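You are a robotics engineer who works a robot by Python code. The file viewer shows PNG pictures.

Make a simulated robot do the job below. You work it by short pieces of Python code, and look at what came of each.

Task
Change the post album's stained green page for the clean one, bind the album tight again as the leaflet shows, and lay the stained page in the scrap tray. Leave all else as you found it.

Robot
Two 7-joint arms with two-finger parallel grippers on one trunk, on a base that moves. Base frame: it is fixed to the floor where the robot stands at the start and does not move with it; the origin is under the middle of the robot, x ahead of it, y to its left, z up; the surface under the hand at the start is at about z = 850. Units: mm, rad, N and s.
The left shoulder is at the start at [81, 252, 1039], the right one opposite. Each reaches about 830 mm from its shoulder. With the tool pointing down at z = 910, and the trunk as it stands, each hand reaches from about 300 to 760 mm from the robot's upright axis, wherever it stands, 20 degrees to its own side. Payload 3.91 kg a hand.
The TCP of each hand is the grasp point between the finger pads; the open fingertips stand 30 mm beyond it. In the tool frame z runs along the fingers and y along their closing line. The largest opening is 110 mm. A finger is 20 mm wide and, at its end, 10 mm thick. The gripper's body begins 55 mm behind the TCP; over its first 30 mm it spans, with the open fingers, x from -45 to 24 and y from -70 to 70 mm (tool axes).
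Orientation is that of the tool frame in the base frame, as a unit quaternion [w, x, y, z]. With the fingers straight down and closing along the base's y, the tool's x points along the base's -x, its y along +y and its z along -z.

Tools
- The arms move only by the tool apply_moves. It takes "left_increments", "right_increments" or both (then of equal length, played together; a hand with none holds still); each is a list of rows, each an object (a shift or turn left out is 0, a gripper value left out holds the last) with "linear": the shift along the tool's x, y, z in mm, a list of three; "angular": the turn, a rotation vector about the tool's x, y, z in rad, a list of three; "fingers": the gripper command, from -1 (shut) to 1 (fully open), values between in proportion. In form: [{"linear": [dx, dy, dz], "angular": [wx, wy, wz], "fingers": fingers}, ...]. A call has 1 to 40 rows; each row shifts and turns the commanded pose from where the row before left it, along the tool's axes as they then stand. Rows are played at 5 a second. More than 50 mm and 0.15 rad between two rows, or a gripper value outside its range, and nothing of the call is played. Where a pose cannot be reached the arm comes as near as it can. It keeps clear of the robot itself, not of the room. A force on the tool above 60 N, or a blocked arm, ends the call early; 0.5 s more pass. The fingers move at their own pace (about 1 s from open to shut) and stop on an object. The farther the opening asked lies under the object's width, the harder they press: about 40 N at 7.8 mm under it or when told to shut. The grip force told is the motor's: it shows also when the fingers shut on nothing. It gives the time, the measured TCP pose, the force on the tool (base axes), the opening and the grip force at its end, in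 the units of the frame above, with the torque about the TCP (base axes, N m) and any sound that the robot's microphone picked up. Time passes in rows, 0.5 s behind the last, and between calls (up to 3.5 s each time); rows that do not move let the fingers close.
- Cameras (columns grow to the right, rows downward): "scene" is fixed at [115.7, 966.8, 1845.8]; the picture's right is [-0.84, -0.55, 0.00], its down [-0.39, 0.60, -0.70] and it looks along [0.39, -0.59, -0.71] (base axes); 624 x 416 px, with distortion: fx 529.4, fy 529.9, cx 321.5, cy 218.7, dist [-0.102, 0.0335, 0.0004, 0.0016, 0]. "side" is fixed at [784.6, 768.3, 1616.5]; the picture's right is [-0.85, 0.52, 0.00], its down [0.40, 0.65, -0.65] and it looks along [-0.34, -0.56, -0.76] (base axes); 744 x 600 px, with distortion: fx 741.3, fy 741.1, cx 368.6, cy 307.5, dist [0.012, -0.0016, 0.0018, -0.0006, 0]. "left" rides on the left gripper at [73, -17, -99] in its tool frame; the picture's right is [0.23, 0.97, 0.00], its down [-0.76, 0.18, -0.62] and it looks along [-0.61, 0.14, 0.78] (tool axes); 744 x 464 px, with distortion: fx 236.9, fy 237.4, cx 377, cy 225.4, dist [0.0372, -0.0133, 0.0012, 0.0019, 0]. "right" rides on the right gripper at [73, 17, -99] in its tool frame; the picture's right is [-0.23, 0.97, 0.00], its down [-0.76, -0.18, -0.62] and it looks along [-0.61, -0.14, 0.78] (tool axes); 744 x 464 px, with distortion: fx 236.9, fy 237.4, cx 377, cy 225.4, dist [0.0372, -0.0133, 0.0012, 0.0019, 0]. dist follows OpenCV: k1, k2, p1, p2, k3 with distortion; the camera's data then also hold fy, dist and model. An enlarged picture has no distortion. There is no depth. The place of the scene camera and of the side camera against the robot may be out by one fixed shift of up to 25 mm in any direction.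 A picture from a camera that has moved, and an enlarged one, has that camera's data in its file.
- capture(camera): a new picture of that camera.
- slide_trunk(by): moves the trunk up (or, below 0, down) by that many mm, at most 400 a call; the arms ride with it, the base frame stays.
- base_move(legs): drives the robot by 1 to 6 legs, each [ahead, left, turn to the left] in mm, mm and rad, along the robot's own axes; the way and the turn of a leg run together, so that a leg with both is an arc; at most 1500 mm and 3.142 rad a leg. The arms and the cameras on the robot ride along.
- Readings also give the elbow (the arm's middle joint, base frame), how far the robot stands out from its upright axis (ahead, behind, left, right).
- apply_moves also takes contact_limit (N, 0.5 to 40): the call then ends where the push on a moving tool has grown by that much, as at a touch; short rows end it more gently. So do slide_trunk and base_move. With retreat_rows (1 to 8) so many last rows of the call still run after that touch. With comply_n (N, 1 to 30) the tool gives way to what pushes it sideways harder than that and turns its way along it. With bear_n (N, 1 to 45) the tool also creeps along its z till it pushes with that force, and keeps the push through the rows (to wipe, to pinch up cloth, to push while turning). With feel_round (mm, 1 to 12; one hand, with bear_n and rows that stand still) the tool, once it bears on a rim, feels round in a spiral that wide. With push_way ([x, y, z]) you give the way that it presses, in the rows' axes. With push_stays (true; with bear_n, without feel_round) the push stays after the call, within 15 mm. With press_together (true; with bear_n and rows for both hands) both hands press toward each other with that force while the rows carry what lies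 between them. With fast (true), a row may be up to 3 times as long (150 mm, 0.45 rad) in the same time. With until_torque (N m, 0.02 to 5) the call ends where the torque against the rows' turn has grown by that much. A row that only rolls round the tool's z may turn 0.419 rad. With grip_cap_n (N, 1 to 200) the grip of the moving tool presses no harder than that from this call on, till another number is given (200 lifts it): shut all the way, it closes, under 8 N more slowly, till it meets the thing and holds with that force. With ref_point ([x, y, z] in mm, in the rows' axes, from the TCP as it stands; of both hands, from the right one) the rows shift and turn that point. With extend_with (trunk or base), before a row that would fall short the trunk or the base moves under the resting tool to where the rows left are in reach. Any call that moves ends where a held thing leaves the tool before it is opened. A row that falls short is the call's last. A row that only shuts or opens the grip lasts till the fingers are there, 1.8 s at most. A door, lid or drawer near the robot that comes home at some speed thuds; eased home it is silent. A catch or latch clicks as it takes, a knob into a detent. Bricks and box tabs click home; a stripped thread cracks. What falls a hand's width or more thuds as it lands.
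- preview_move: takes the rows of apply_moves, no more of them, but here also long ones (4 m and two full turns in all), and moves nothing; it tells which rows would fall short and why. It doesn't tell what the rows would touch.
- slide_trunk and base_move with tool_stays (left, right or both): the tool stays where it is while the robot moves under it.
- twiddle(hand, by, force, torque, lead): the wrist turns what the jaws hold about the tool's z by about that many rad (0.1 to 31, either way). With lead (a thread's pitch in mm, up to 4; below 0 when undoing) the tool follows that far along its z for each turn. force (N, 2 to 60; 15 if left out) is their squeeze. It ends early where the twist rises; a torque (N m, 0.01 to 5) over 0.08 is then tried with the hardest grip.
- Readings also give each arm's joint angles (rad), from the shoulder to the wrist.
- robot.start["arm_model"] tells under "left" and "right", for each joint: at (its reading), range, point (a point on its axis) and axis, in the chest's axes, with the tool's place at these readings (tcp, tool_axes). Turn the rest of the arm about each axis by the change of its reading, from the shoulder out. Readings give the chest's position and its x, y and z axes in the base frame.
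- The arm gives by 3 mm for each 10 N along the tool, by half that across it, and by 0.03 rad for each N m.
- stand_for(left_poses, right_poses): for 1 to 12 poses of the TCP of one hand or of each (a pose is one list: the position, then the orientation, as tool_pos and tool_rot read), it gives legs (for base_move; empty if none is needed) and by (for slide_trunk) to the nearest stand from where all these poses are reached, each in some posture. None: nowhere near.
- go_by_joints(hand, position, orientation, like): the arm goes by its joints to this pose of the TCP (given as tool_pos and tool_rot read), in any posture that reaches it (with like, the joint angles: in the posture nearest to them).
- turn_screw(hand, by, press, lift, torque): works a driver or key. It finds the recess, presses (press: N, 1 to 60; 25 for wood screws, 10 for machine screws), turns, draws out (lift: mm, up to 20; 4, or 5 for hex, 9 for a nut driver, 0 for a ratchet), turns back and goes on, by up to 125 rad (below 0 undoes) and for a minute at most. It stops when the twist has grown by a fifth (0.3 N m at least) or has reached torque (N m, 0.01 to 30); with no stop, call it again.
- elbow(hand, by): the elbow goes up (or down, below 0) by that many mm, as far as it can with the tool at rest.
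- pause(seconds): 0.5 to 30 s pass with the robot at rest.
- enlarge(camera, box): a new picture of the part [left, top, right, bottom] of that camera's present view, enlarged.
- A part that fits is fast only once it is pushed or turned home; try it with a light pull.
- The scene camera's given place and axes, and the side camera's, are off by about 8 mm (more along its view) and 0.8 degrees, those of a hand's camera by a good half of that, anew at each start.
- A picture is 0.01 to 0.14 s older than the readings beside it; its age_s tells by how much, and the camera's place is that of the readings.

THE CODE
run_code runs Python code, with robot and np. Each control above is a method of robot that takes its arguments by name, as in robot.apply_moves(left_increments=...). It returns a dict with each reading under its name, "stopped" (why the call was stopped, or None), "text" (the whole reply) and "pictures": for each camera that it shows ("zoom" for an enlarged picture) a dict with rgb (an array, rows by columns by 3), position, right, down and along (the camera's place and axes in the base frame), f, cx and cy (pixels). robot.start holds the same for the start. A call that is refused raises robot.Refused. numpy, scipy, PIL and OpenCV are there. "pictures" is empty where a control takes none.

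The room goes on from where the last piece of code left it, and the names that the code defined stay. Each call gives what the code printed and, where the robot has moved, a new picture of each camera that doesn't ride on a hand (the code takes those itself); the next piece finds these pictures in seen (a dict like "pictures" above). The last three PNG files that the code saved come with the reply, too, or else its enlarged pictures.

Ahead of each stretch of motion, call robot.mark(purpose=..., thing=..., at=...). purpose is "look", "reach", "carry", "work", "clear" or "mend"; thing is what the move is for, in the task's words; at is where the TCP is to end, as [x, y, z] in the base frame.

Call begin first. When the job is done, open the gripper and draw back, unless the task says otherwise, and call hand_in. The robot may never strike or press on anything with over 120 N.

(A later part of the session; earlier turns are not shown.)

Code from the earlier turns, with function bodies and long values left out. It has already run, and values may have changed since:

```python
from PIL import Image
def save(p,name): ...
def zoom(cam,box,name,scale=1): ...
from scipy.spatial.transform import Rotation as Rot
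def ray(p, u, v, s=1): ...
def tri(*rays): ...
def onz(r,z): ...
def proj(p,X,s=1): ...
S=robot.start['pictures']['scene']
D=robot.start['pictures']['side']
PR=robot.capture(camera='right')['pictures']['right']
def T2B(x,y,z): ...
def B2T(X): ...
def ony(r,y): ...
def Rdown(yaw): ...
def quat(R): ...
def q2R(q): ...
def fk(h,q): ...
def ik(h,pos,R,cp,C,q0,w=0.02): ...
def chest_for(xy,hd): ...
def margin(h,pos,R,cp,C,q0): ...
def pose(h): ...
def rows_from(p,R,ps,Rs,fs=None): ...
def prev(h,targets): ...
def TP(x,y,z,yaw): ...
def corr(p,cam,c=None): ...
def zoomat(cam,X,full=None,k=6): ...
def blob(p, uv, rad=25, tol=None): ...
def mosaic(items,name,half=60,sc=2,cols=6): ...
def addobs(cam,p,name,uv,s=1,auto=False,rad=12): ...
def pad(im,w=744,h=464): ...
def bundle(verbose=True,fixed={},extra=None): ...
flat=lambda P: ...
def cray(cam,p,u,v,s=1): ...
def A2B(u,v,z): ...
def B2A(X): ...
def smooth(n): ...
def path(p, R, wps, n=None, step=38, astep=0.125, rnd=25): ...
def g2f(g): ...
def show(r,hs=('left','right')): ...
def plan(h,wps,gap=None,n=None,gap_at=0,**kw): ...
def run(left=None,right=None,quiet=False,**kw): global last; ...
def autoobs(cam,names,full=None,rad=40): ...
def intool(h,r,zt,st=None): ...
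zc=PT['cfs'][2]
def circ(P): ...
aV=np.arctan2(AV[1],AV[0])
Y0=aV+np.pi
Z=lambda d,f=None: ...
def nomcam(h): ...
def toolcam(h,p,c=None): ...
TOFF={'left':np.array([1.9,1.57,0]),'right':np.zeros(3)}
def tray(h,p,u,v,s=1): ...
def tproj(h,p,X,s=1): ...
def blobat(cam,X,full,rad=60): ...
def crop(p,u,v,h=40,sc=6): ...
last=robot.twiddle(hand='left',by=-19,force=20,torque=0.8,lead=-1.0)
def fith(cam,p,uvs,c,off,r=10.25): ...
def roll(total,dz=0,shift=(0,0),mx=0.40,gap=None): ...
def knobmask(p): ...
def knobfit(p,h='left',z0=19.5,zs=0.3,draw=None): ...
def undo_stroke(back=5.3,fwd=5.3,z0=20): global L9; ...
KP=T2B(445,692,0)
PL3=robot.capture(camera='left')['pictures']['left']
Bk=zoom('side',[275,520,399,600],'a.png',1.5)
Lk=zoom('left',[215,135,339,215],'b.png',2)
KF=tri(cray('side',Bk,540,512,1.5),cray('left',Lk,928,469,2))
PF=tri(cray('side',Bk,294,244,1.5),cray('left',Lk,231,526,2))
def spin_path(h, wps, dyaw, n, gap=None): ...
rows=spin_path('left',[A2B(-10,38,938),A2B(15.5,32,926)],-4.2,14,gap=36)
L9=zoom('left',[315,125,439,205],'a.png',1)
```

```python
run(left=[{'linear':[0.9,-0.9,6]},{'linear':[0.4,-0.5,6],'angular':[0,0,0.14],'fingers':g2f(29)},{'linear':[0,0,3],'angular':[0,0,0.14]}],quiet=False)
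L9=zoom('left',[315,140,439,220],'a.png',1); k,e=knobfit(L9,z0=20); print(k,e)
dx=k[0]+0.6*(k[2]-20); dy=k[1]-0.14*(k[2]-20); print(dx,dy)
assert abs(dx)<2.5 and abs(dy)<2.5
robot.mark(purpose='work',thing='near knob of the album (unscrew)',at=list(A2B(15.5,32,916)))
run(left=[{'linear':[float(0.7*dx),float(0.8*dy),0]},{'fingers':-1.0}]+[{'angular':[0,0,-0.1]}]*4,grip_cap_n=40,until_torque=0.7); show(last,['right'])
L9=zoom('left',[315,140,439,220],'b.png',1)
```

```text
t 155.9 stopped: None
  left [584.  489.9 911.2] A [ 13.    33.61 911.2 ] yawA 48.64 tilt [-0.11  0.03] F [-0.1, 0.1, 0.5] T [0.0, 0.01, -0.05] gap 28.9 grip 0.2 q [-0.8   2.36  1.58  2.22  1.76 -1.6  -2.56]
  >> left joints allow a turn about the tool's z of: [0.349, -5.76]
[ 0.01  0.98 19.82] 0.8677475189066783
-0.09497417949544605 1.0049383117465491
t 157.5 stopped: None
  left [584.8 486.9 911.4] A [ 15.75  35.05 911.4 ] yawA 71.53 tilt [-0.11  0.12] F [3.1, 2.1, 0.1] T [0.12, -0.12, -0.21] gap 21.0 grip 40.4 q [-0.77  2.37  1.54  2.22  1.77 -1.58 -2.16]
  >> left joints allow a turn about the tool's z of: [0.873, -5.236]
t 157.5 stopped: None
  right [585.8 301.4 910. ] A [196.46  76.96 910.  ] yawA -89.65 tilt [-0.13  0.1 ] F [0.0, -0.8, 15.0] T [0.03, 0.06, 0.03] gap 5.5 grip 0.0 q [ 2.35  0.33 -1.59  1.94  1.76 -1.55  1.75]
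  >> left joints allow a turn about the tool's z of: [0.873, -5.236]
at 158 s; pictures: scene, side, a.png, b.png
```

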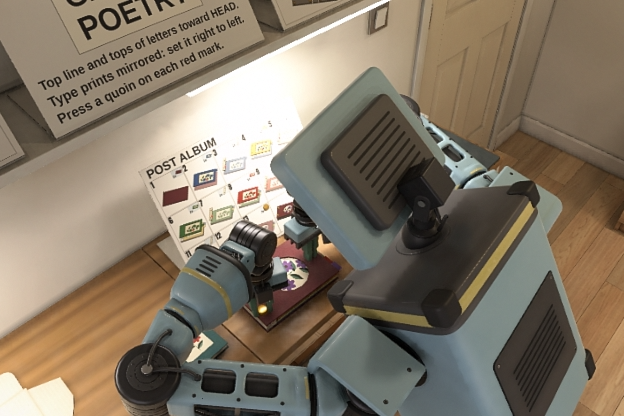

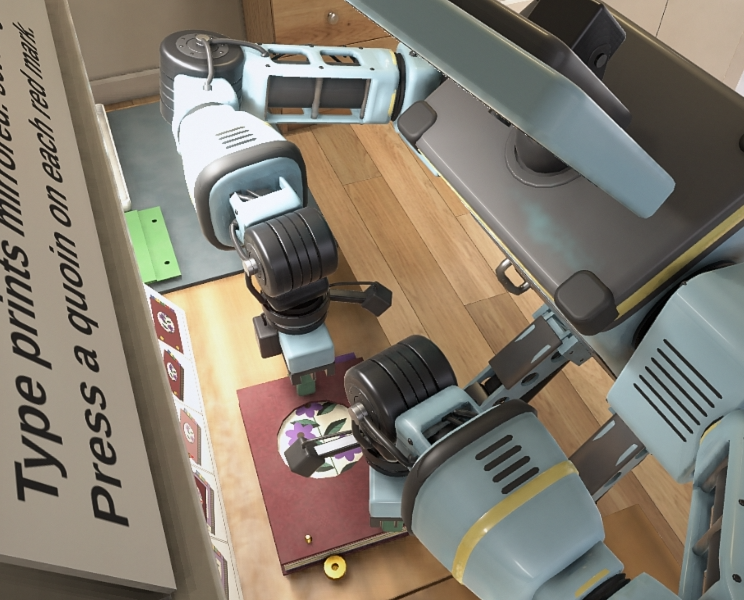

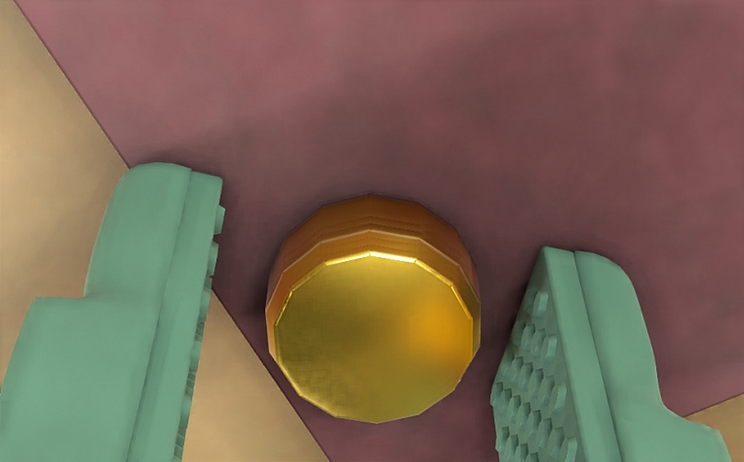

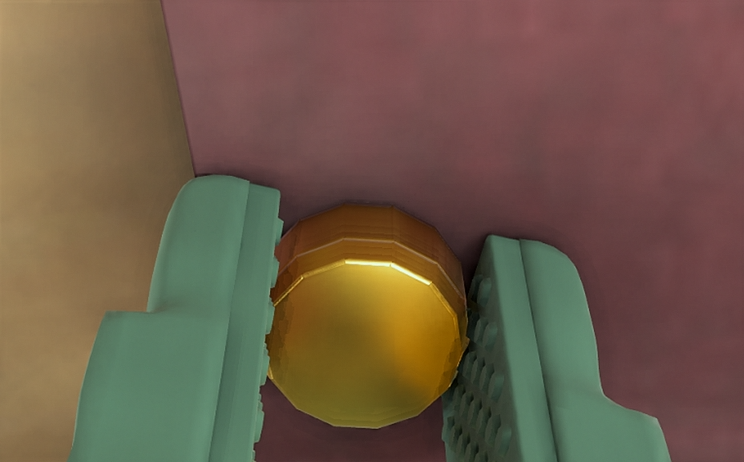

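```python
run(left=[{'angular':[0,0,-0.2],'linear':[0,0,-0.03]}]*2)
run(left=[{'angular':[0,0,-0.3],'linear':[0,0,-0.05]}]*2)
L9=zoom('left',[315,140,439,220],'a.png',1)
run(left=roll(-3.9,dz=-0.62)); show(last,['right'])
L9=zoom('left',[315,140,439,220],'b.png',1)
```

```text
t 158.3 stopped: None
  left [584.8 487.3 911.5] A [ 15.36  34.96 911.5 ] yawA 94.72 tilt [0. 0.] F [-1.0, 2.3, 0.6] T [0.13, -0.09, -0.04] gap 20.9 grip 40.3 q [-0.77  2.37  1.54  2.22  1.77 -1.58 -1.76]
  >> left joints allow a turn about the tool's z of: [1.222, -4.887]
t 159.1 stopped: None
  left [583.2 488.2 910.6] A [ 14.84  33.2  910.6 ] yawA 129.35 tilt [-0.21 -0.1 ] F [0.5, 3.5, 0.2] T [0.05, 0.0, -0.01] gap 20.9 grip 40.1 q [-0.7   2.37  1.48  2.22  1.79 -1.54 -1.16]
  >> left joints allow a turn about the tool's z of: [1.745, -4.363]
t 161.7 stopped: None
  left [582.  486.9 912.4] A [ 16.37  32.32 912.4 ] yawA -6.95 tilt [0.16 0.01] F [-0.6, -4.1, 0.2] T [-0.13, 0.08, -0.04] gap 20.9 grip 39.9 q [-0.46  2.41  1.2   2.22  1.88 -1.33  2.69]
  >> left joints allow a turn about the tool's z of: [5.76, -0.349]
t 161.7 stopped: None
  right [585.7 301.3 910. ] A [196.58  76.88 910.  ] yawA -89.65 tilt [-0.13  0.1 ] F [-1.0, 0.4, 13.6] T [0.02, 0.02, -0.01] gap 5.5 grip 0.1 q [ 2.35  0.33 -1.59  1.94  1.76 -1.54  1.75]
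  >> left joints allow a turn about the tool's z of: [5.76, -0.349]
at 162 s; pictures: scene, side, a.png, b.png
```

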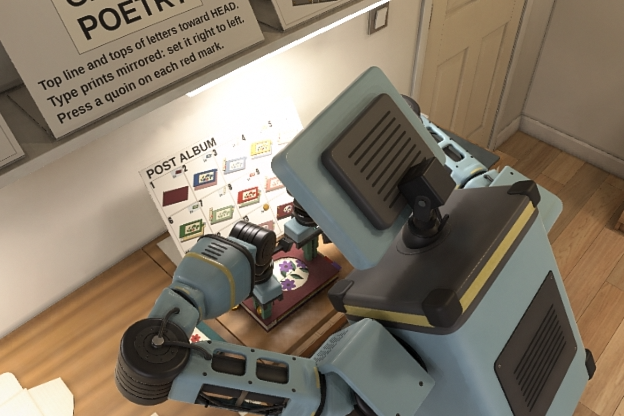

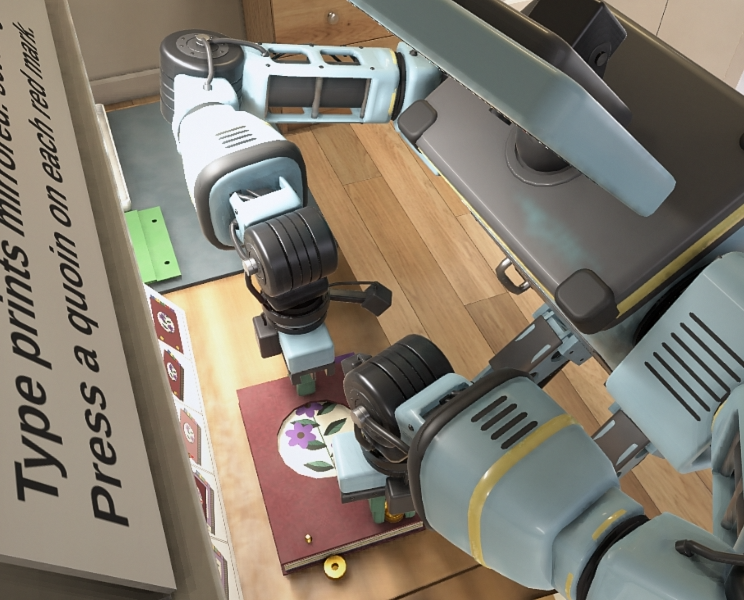

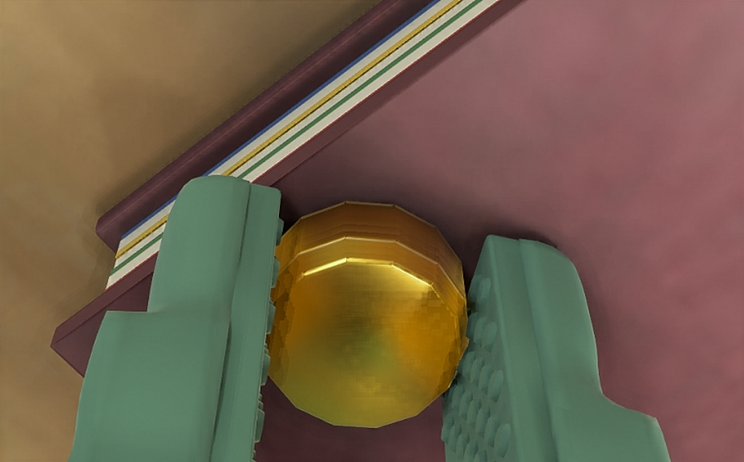

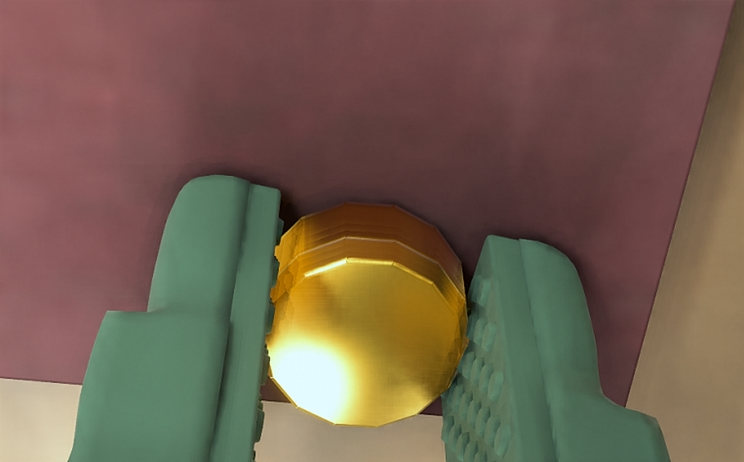

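```python
def stroke(back=5.35,fwd=5.35,z0=20,cap=30):
    global L9
    run(left=[{'fingers':g2f(30)}]+roll(back),quiet=True)
    L9=zoom('left',[315,140,439,220],'a.png',1); k,e=knobfit(L9,z0=z0)
    dx=k[0]+0.6*(k[2]-z0); dy=k[1]-0.14*(k[2]-z0); print('knob',k,round(e,2),'corr',round(dx,2),round(dy,2))
    assert e<2.5 and abs(dx)<3 and abs(dy)<3
    r=run(left=[{'linear':[float(0.6*dx),float(0.6*dy),0],'fingers':g2f(25)},{'fingers':-1.0}]+roll(-fwd,dz=-fwd/6.283),grip_cap_n=cap)
    assert r['stopped'] is None
for i in range(3): stroke()
run(left=[Z(-0.7)]*6+[Z(0),Z(0)],contact_limit=3)
L9=zoom('left',[315,140,439,220],'a.png',1); R9=zoom('right',[620,0,744,80],'b.png',1)
```

```text
knob [ 0.33  0.11 20.18] 0.85 corr 0.44 0.08
t 170.3 stopped: None
  left [582.4 488.5 913.4] A [ 14.72  32.36 913.4 ] yawA -7.04 tilt [-0.07 -0.25] F [-2.2, 0.6, 0.1] T [-0.03, -0.01, -0.01] gap 21.2 grip 26.9 q [-0.46  2.41  1.19  2.22  1.89 -1.34  2.68]
  >> left joints allow a turn about the tool's z of: [5.76, -0.349]
knob [-0.5  -0.57 20.19] 0.74 corr -0.38 -0.6
t 178.5 stopped: None
  left [583.5 488.2 913.5] A [ 14.77  33.5  913.5 ] yawA -7.30 tilt [0. 0.] F [1.7, 0.2, 0.0] T [0.0, -0.01, -0.02] gap 22.0 grip 27.9 q [-0.46  2.41  1.2   2.22  1.88 -1.34  2.68]
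  >> left joints allow a turn about the tool's z of: [5.76, -0.349]
knob [-0.52 -0.07 19.83] 0.86 corr -0.62 -0.05
t 186.3 stopped: None
  left [582.9 488.2 914.5] A [ 14.9   32.91 914.5 ] yawA -6.95 tilt [-0.16 -0.01] F [0.2, 3.6, 0.3] T [0.05, -0.04, 0.0] gap 22.0 grip 26.8 q [-0.45  2.41  1.19  2.22  1.89 -1.34  2.68]
  >> left joints allow a turn about the tool's z of: [5.76, -0.349]
t 187.4 stopped: stopped in row 3 (left hand): the force on the tool changed by as much as was asked; the commanded pose now lies on the row's line, as far along as the tool got
  left [582.8 488.2 914.5] A [ 14.93  32.81 914.5 ] yawA -6.95 tilt [-0.08  0.08] F [1.3, 0.0, 0.1] T [0.0, -0.03, -0.01] gap 22.0 grip 27.1 q [-0.45  2.41  1.19  2.22  1.89 -1.34  2.68]
  >> left joints allow a turn about the tool's z of: [5.76, -0.349]
  >> stopped in row 3 (left hand): the force on the tool changed by as much as was asked; the commanded pose now lies on the row's line, as far along as the tool got
at 187 s; pictures: scene, side, a.png, b.png
```

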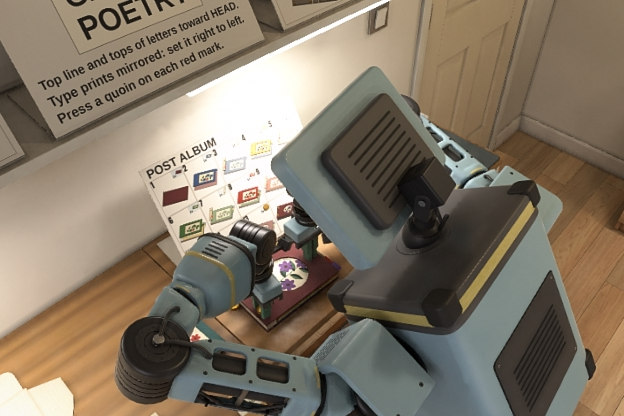

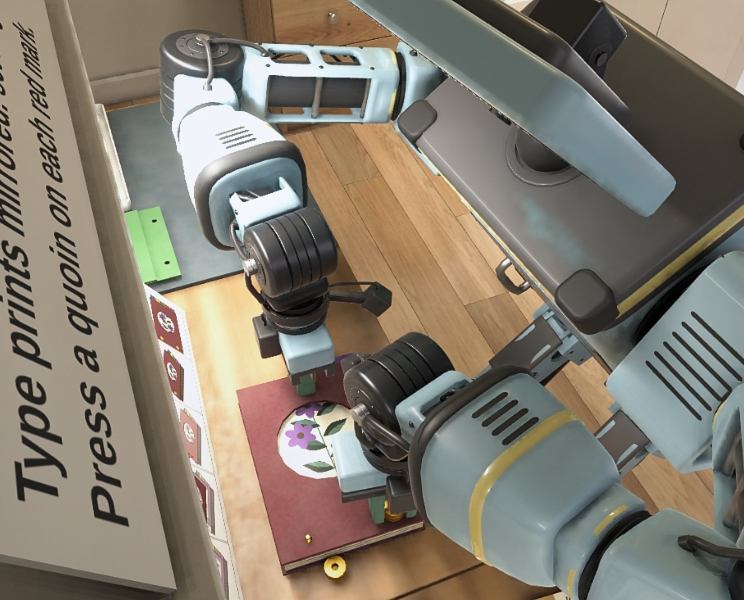

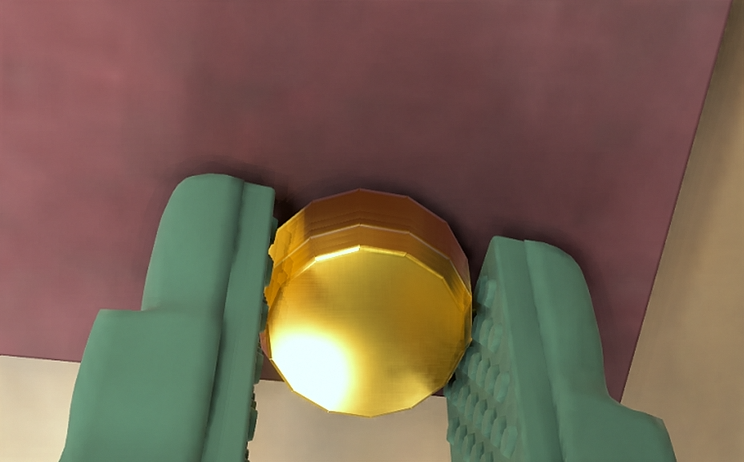

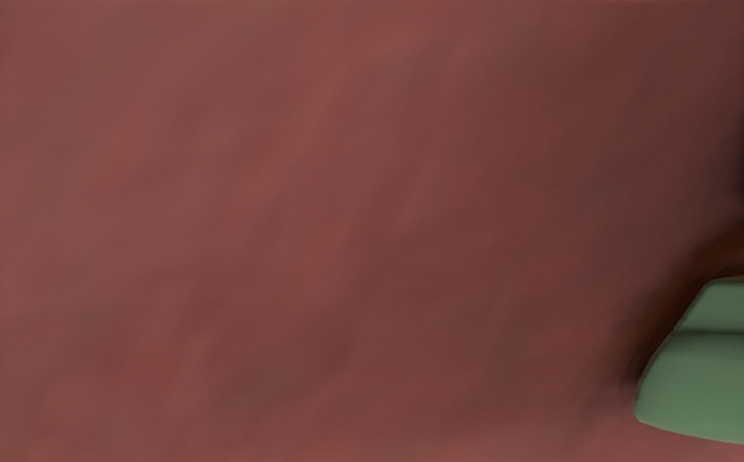

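```python
run(left=[{'fingers':g2f(30)}]+roll(5.35,dz=2.0),quiet=True)
L9=zoom('left',[315,140,439,220],'a.png',1); k,e=knobfit(L9,z0=18)
dx=k[0]+0.6*(k[2]-18); dy=k[1]-0.14*(k[2]-18); print('knob',k,round(e,2),'corr',round(dx,2),round(dy,2))
assert e<2.5 and abs(dx)<3 and abs(dy)<3
r=run(left=[{'linear':[float(0.6*dx),float(0.6*dy),0],'fingers':g2f(25)},{'fingers':-1.0}]+roll(-5.35,dz=-0.85),grip_cap_n=40)
run(left=[Z(-0.8)]*6+[Z(0)],contact_limit=3.5)
L9=zoom('left',[315,140,439,220],'b.png',1)
```

```text
knob [-0.37  0.93 19.21] 0.92 corr 0.36 0.76
t 195.7 stopped: None
  left [583.3 487.2 915.2] A [ 15.79  33.52 915.2 ] yawA -7.36 tilt [ 0.25 -0.07] F [-1.5, -2.0, -0.1] T [-0.08, 0.01, 0.02] gap 21.3 grip 40.0 q [-0.43  2.42  1.18  2.22  1.9  -1.32  2.67]
  >> left joints allow a turn about the tool's z of: [5.76, -0.349]
t 197.3 stopped: None
  left [583.2 488.  919.4] A [ 15.03  33.25 919.4 ] yawA -7.36 tilt [ 0.25 -0.07] F [1.2, -0.1, 0.1] T [0.02, 0.0, 0.0] gap 21.3 grip 39.8 q [-0.42  2.42  1.18  2.22  1.91 -1.33  2.66]
  >> left joints allow a turn about the tool's z of: [5.76, -0.349]
at 197 s; pictures: scene, side, a.png, b.png
```

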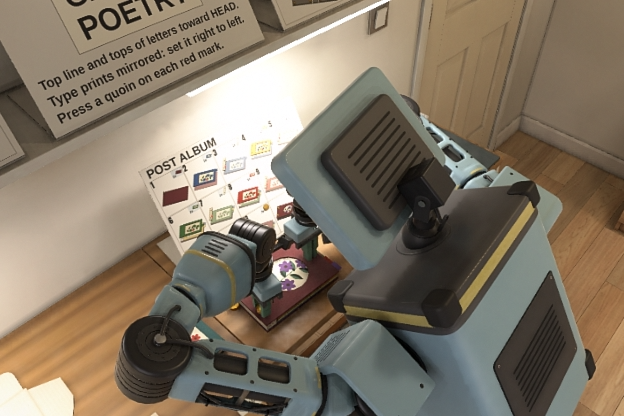

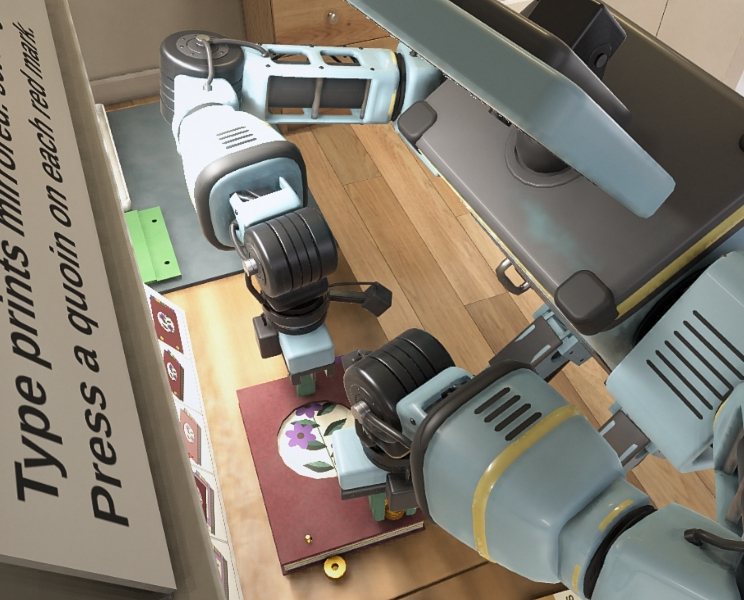

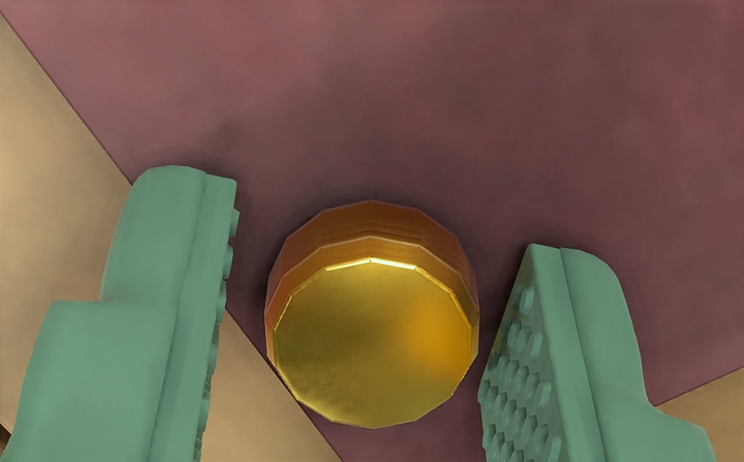

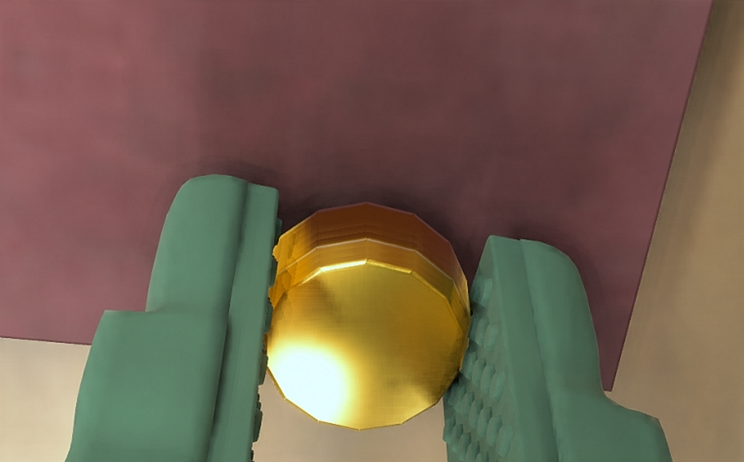

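```python
robot.mark(purpose='carry',thing='near knob',at=list(A2B(-27,45,881)))
p,R=pose('left'); Rk=Rdown(np.arctan2(R[1,0],R[0,0]))
r=run(left=plan('left',[(A2B(15.3,33,932),R),(A2B(-26,44,930),Rk),(A2B(-27,45,885),Rk)],n=11,rnd=8))
assert r['stopped'] is None
run(left=[Z(0.9)]*9,contact_limit=2.5)
L9=zoom('left',[315,140,439,220],'a.png',1)
```

```text
t 199.8 stopped: None
  left [601.3 526.2 884. ] A [-26.22  42.47 884.  ] yawA -7.30 tilt [-0.56 -0.11] F [-0.2, -0.3, 0.2] T [-0.01, 0.01, 0.01] gap 21.3 grip 40.4 q [-0.48  2.32  1.11  2.21  1.8  -1.33  2.57]
  >> left joints allow a turn about the tool's z of: [5.585, -0.524]
t 201.7 stopped: stopped in row 7 (left hand): the force on the tool changed by as much as was asked; the commanded pose now lies on the row's line, as far along as the tool got
  left [603.8 527.3 879.3] A [-27.84  44.67 879.3 ] yawA -7.30 tilt [-0.56 -0.11] F [-0.1, -0.4, -0.4] T [0.01, 0.02, -0.01] gap 21.3 grip 40.3 q [-0.49  2.32  1.11  2.21  1.79 -1.32  2.57]
  >> left joints allow a turn about the tool's z of: [5.585, -0.524]
  >> stopped in row 7 (left hand): the force on the tool changed by as much as was asked; the commanded pose now lies on the row's line, as far along as the tool got
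at 202 s; pictures: scene, side, a.png
```

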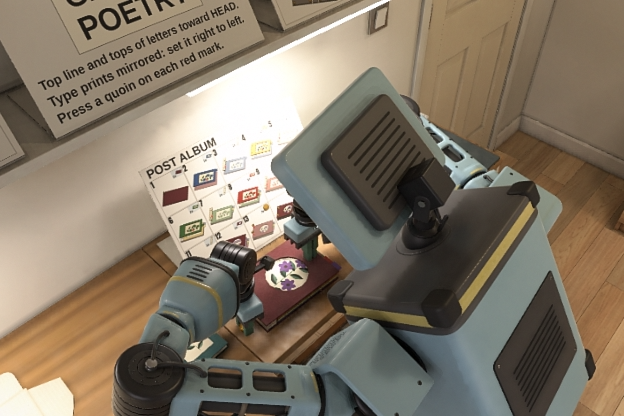

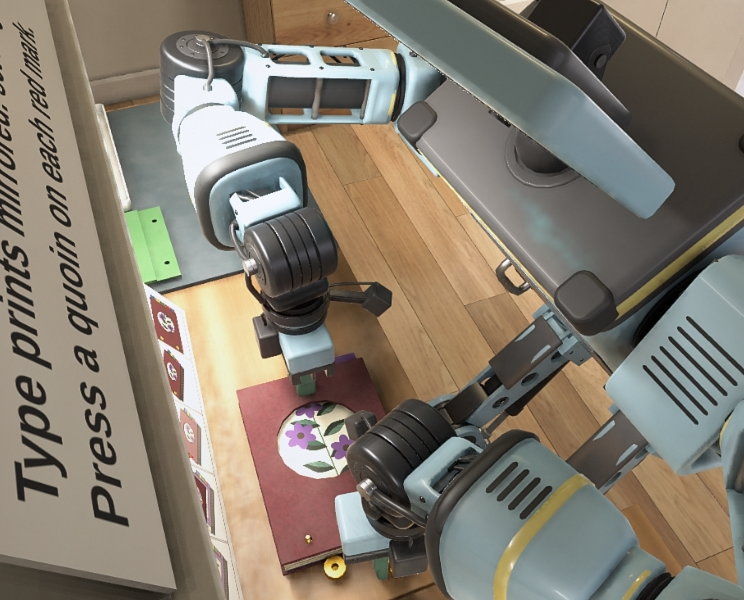

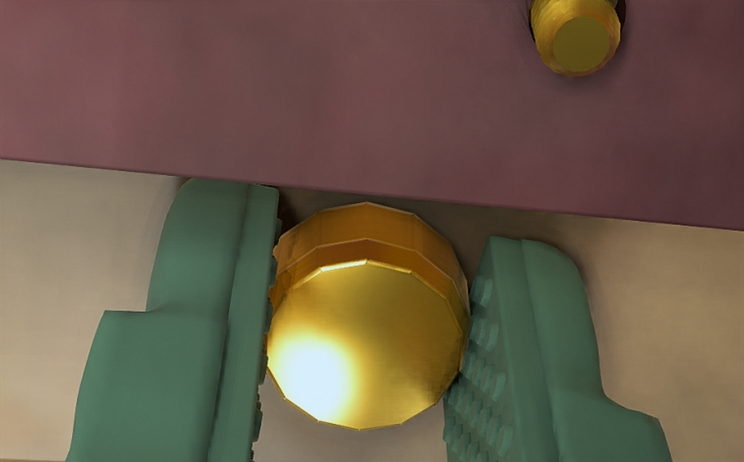

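```python
KN=pose('left')[0].copy()
Rs0=robot.start['pictures']
print('slab',B2T(tri(cray('side',D,337,245),cray('right',PR,865,157,2))[0]),B2T(tri(cray('side',D,254,82),cray('right',PR,215,193,2),cray('scene',S,499,157))[0]))
YU=aV-np.pi/2   # tool x along +U (camera on the fore-edge side)
robot.mark(purpose='clear',thing='near knob',at=list(A2B(-28,45,935)))
run(left=[{'fingers':g2f(32)},Z(-10),Z(-22),Z(-24)],quiet=True)
robot.mark(purpose='reach',thing='front cover',at=list(A2B(124,139.5,922)))
rl=plan('left',[(A2B(-185,65,990),Rdown(Y0))],n=15)
pr,Rr=pose('right')
rr=plan('right',[(A2B(196,77,935),Rdown(Y0)),(A2B(124,139.5,935),Rdown(YU)),(A2B(124,139.5,924),Rdown(YU))],gap=45,n=17,gap_at=2,rnd=10)
rl=rl+[{}]*(len(rr)-len(rl))
print(robot.preview_move(left_increments=rl,right_increments=rr)['text'])
run(left=rl,right=rr)
PR4=robot.capture(camera='right')['pictures']['right']; PL4=robot.capture(camera='left')['pictures']['left']
Image.fromarray(PR4['rgb']).resize((1488,928),Image.LANCZOS).save('a.png'); save(PL4,'b.png')
```

```text
slab [400.16 167.09 851.32] [ 399.04 -265.47  857.87]
every row is in reach
t 207.0 stopped: None
  left [657.9 674.1 988.8] A [-182.96   65.04  988.8 ] yawA -90.00 tilt [0.22 0.14] F [-0.5, 0.2, -0.4] T [-0.02, 0.0, 0.03] gap 32.2 grip 0.1 q [-0.4   1.99  1.29  1.92  1.88 -1.72  0.62]
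  right [664.3 357.8 917.1] A [124.13 141.08 917.1 ] yawA -0.33 tilt [-0.14 -0.18] F [-0.4, -0.8, -0.4] T [0.0, 0.02, 0.0] gap 45.5 grip 0.0 q [ 2.27  0.11 -1.5   1.51  1.68 -1.66 -0.01]
  >> left joints allow a turn about the tool's z of: [3.665, -2.443]
  >> right joints allow a turn about the tool's z of: [2.967, -2.967]
at 207 s; pictures: scene, side, a.png, b.png
```

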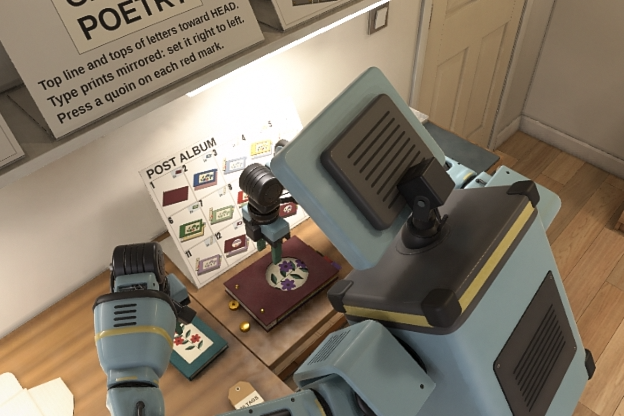

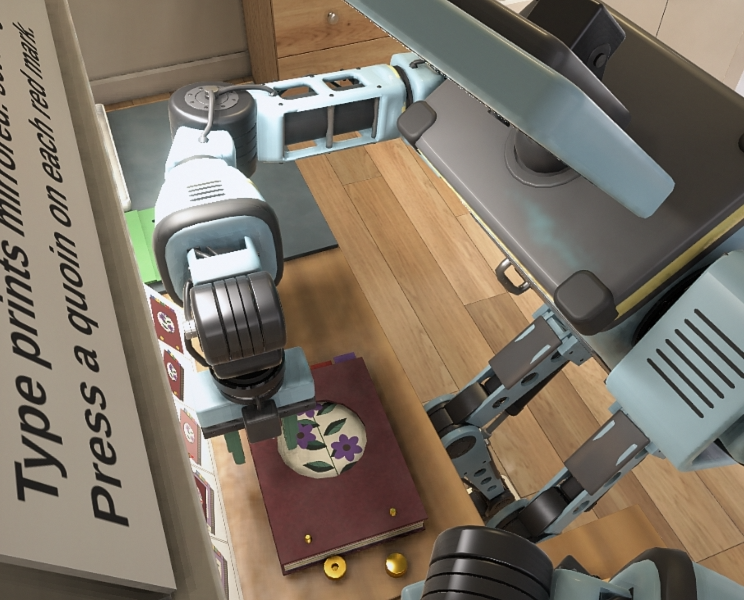

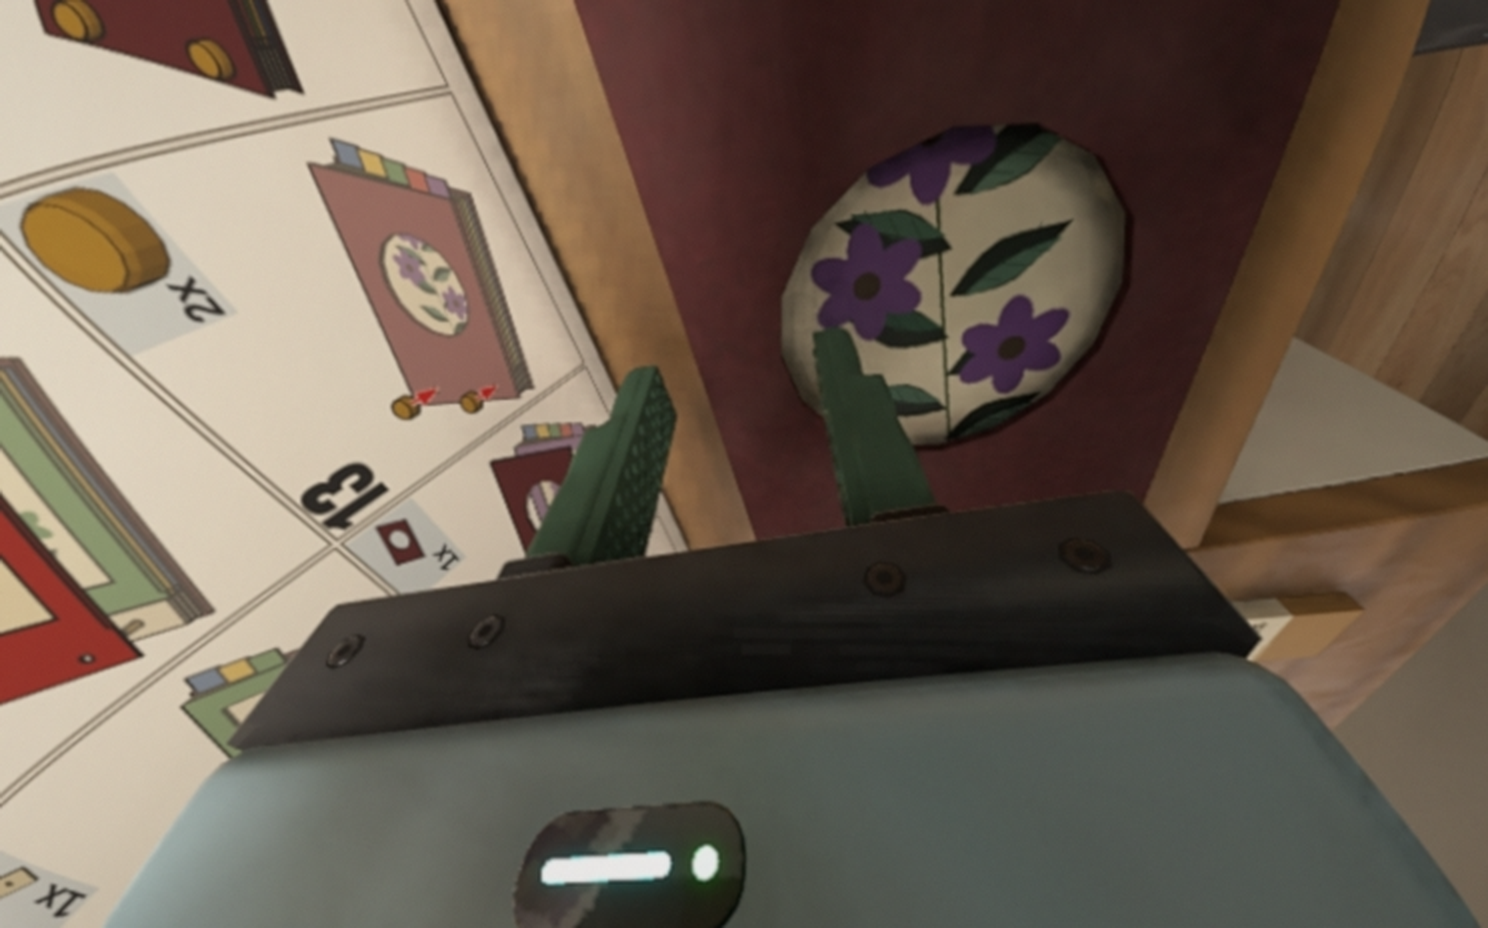

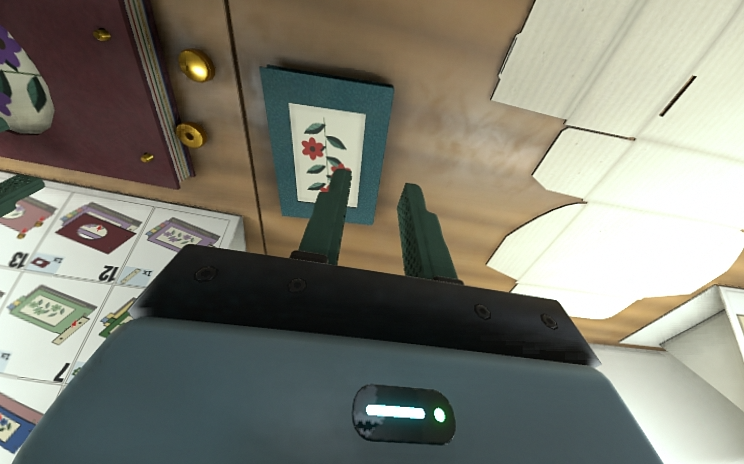

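```python
R10=zoom('right',[305,150,445,260],'a.png',2)
Bp=zoom('side',[290,480,414,580],'b.png',1.5)
Lp_=zoom('left',[60,15,215,185],'c.png',2)
```

```text
at 207 s; pictures: a.png, b.png, c.png
```

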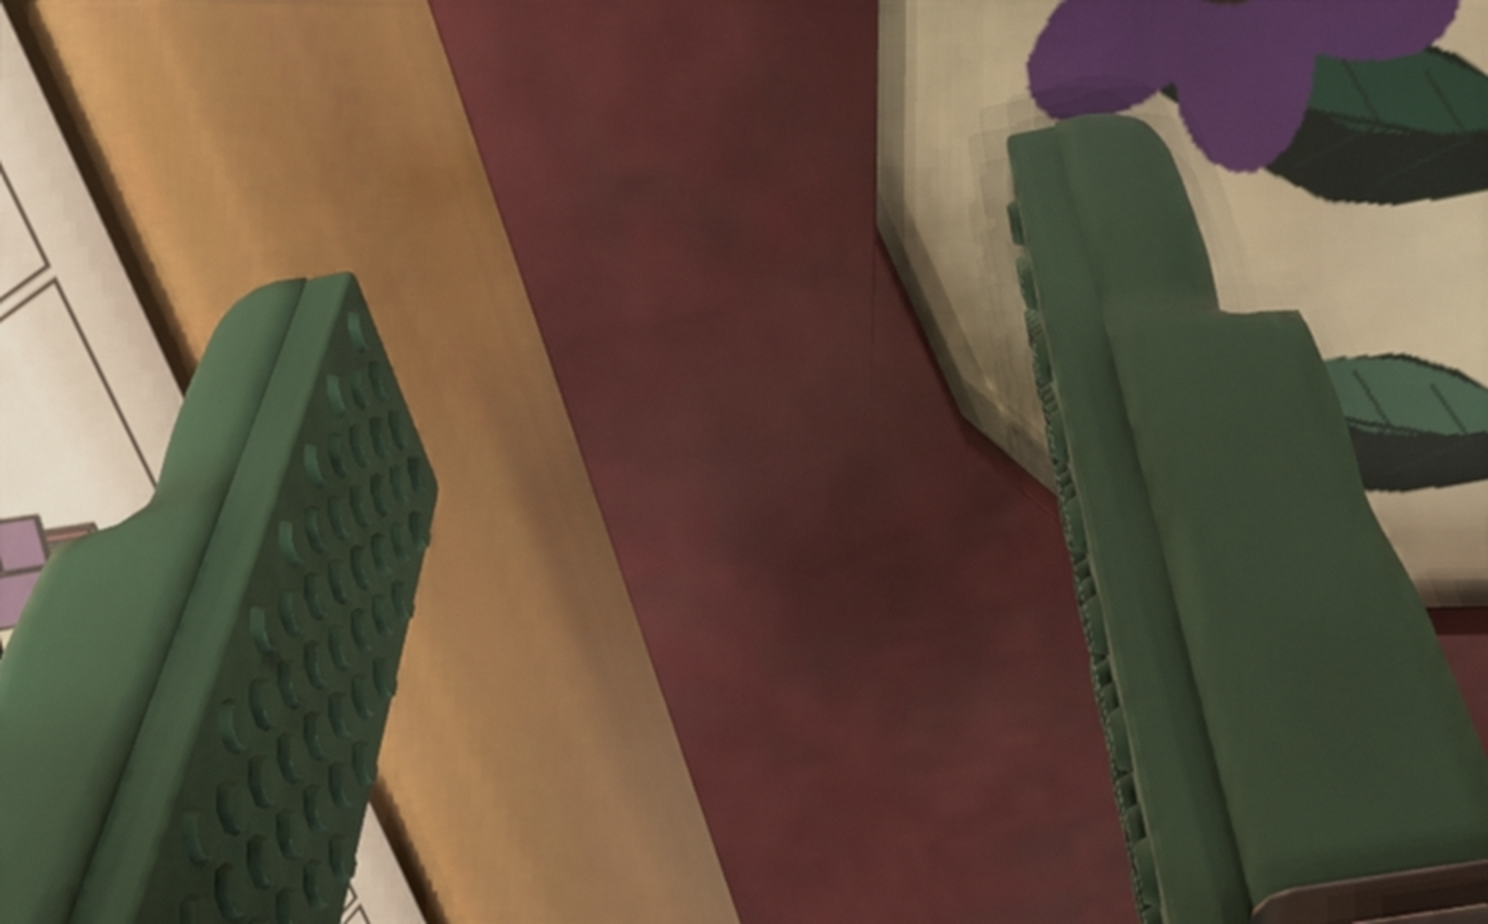

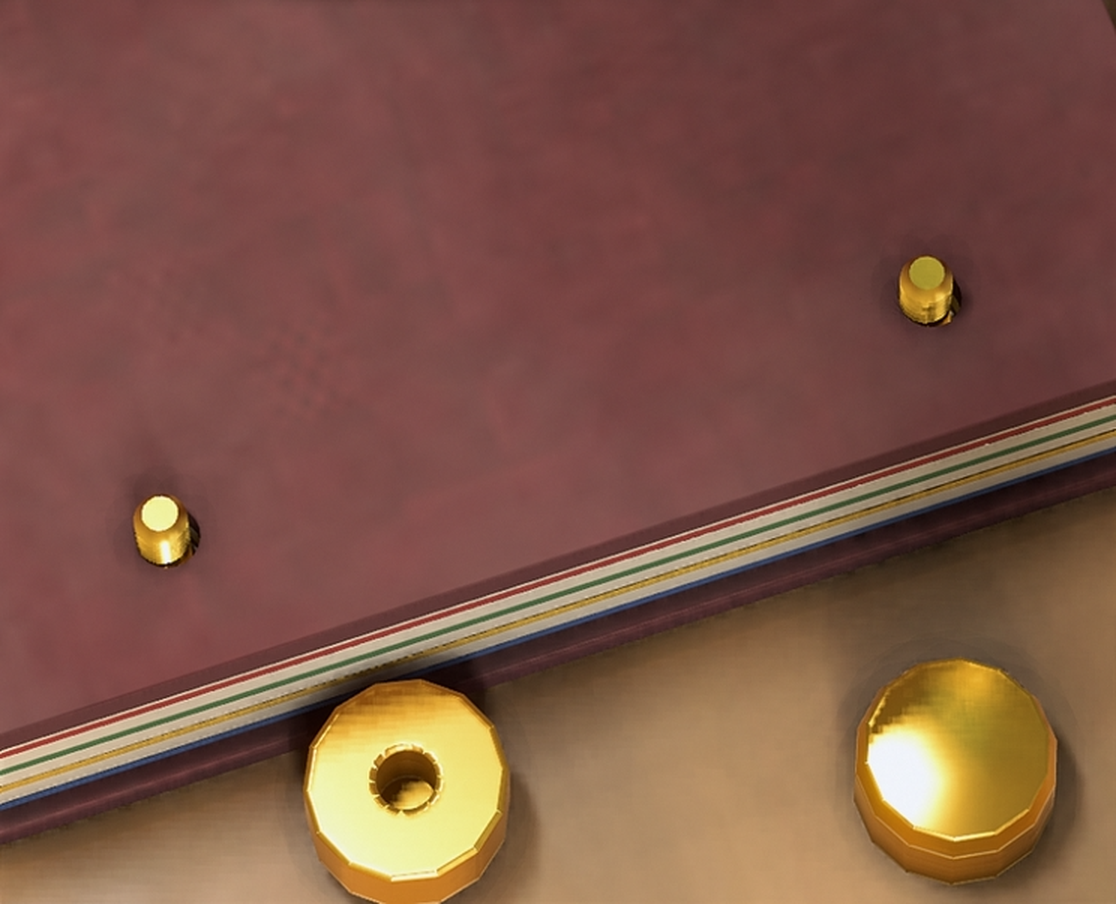

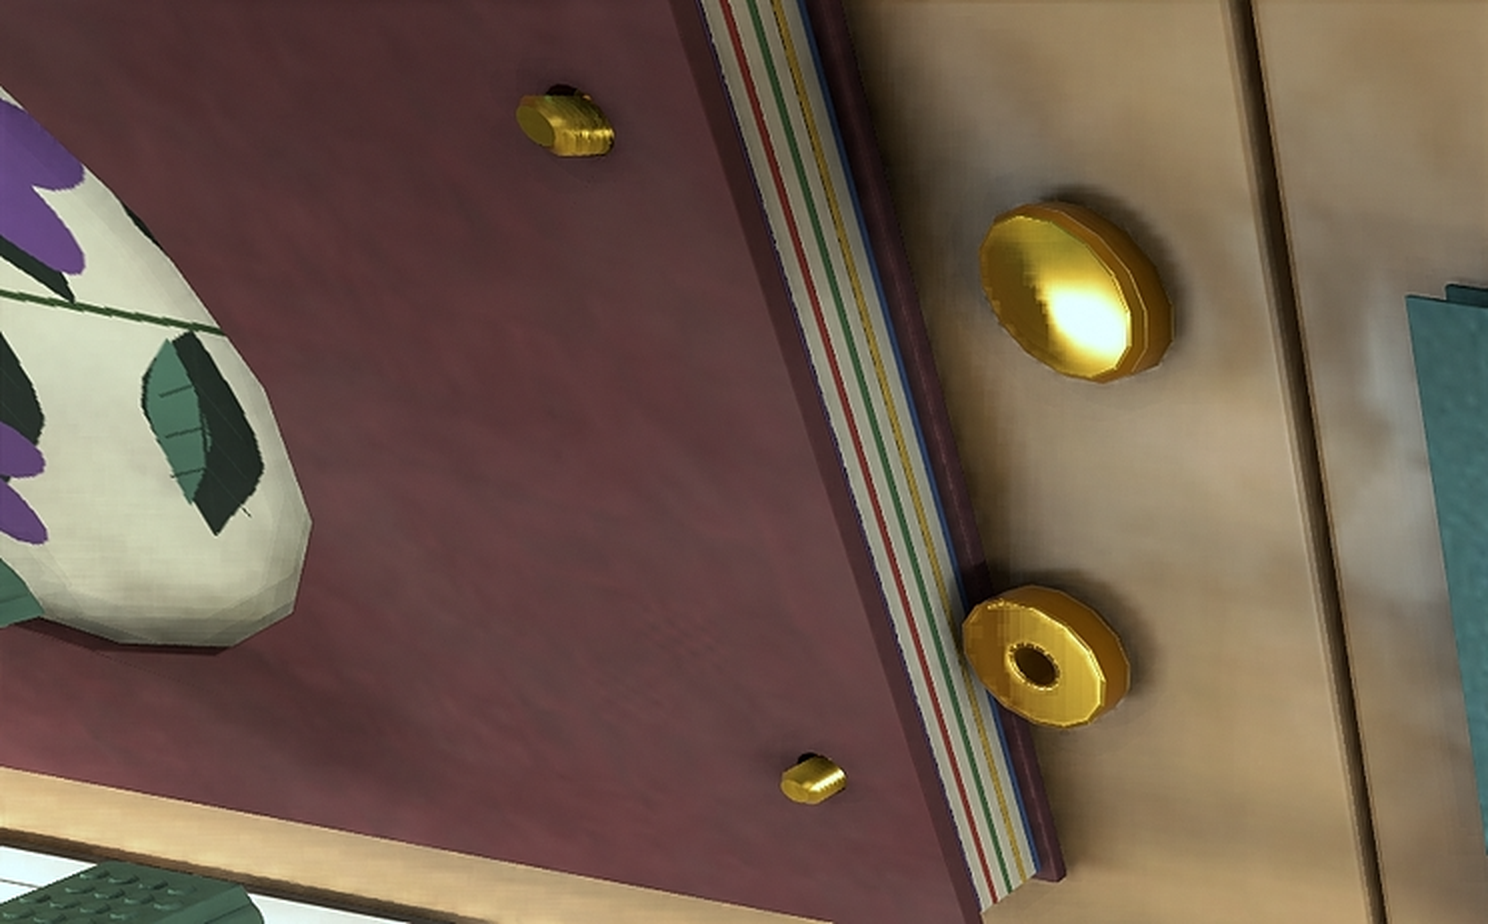

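```python
a_=onz(tray('right',R10,351,274,2),30); b_=onz(tray('right',R10,1009,140,2),30); c_=onz(tray('right',R10,437,489,2),30); print(a_,b_,c_)
TOFF['right']=TOFF['right']-np.array([(a_[0]+c_[0])/2,(a_[1]+b_[1])/2,0]); print(TOFF)
zt=917.1-zc
print([onz(tray('right',R10,*uv,2),zt) for uv in [(429,0),(740,922),(874,260),(970,444),(1058,515)]])
PF=tri(cray('side',Bp,159.5,513,1.5),cray('left',Lp_,795,790,2)); PN=tri(cray('side',Bp,926,272,1.5),cray('left',Lp_,536,126,2)); print(B2A(PF[0]),PF[1],B2A(PN[0]),PN[1])
Sp=zoom('scene',[215,270,319,340],'a.png',2)
print(proj(corr(Sp,'scene'),[PF[0],PN[0]],2))
```

```text
[  9.2  -23.65  30.  ] [ 8.97 23.59 30.  ] [ -9.78 -23.62  30.  ]
{'left': array([1.9 , 1.57, 0.  ]), 'right': array([0.29, 0.03, 0.  ])}
[array([ 24.72, -13.67,  37.56]), array([-69.23, -13.78,  37.56]), array([-1.63, 12.49, 37.56]), array([-19.44,  16.9 ,  37.56]), array([-27.9 ,  22.86,  37.56])]
[ 15.15 123.12 889.11] [0.5, 0.5] [ 13.83  33.83 890.62] [0.3, 0.3]
[[272.31 179.3 ]
 [563.79 462.3 ]]
at 207 s; pictures: a.png
```

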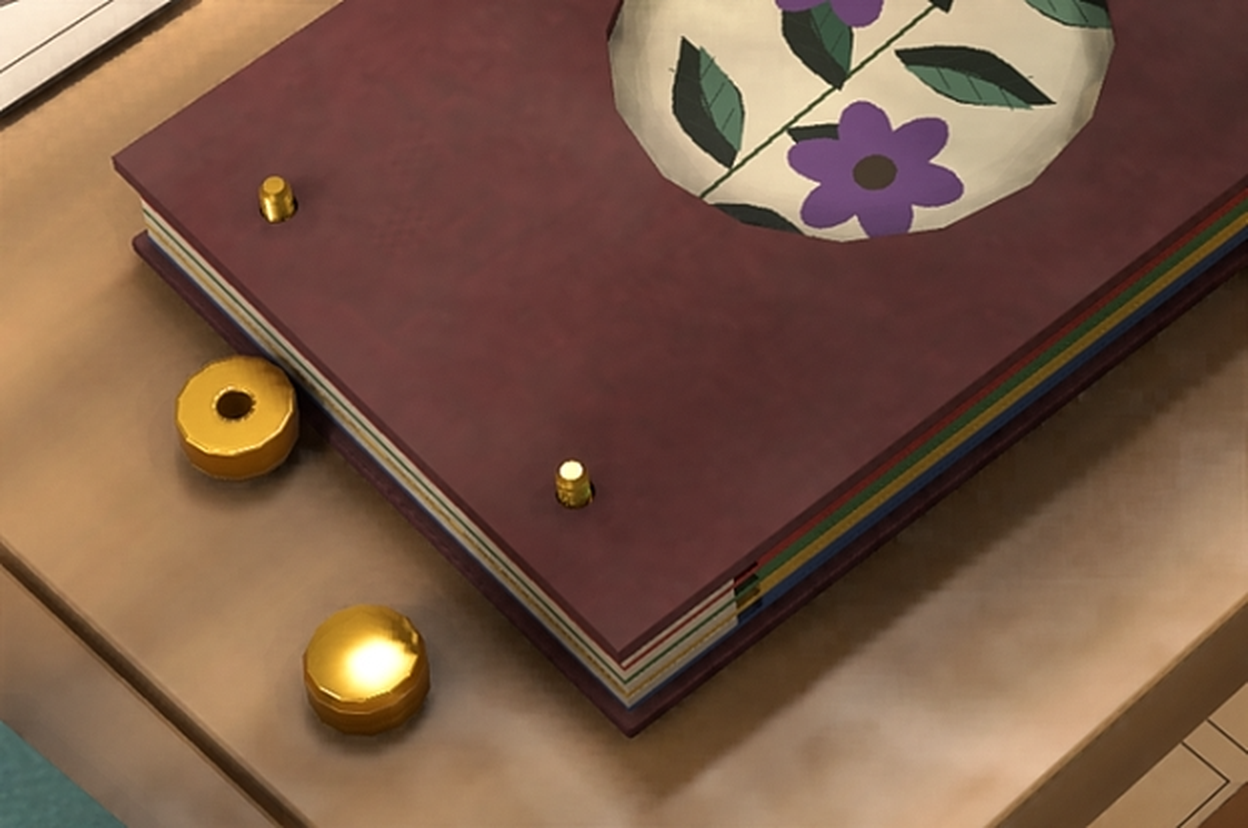

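```python
PF=tri(cray('side',Bp,159.5,513,1.5),cray('scene',Sp,274,185,2)); PN=tri(cray('side',Bp,926,272,1.5),cray('scene',Sp,571,469,2)); print(B2A(PF[0]),PF[1],B2A(PN[0]),PN[1])
PF=PF[0];PN=PN[0]
run(right=[{'linear':[-0.6,0.3,6],'fingers':g2f(38)},Z(4.5),Z(1.8)],contact_limit=4)
assert last['stopped'] is None
run(right=[{'fingers':-1.0}],grip_cap_n=30)
R11=zoom('right',[305,150,445,260],'a.png',1.5)
Sp2=zoom('scene',[215,225,355,335],'b.png',1.5)
```

```text
[ 15.43 123.26 887.05] [0.1, 0.1] [ 14.91  33.51 887.66] [0.0, 0.0]
t 207.9 stopped: None
  right [664.2 356.9 905.7] A [125.03 141.18 905.7 ] yawA -0.33 tilt [-0.14 -0.18] F [-0.4, 1.3, -0.1] T [-0.01, 0.01, -0.02] gap 37.2 grip 0.1 q [ 2.25  0.11 -1.51  1.52  1.66 -1.64 -0.01]
  >> right joints allow a turn about the tool's z of: [2.967, -2.967]
t 208.4 stopped: None
  right [663.7 358.2 904.9] A [123.87 140.4  904.9 ] yawA -0.33 tilt [-0.14 -0.18] F [-0.4, 0.3, 0.7] T [0.01, -0.06, -0.04] gap 28.5 grip 18.0 q [ 2.25  0.11 -1.51  1.52  1.66 -1.64 -0.01]
  >> right joints allow a turn about the tool's z of: [2.967, -2.967]
at 208 s; pictures: scene, side, a.png, b.png
```

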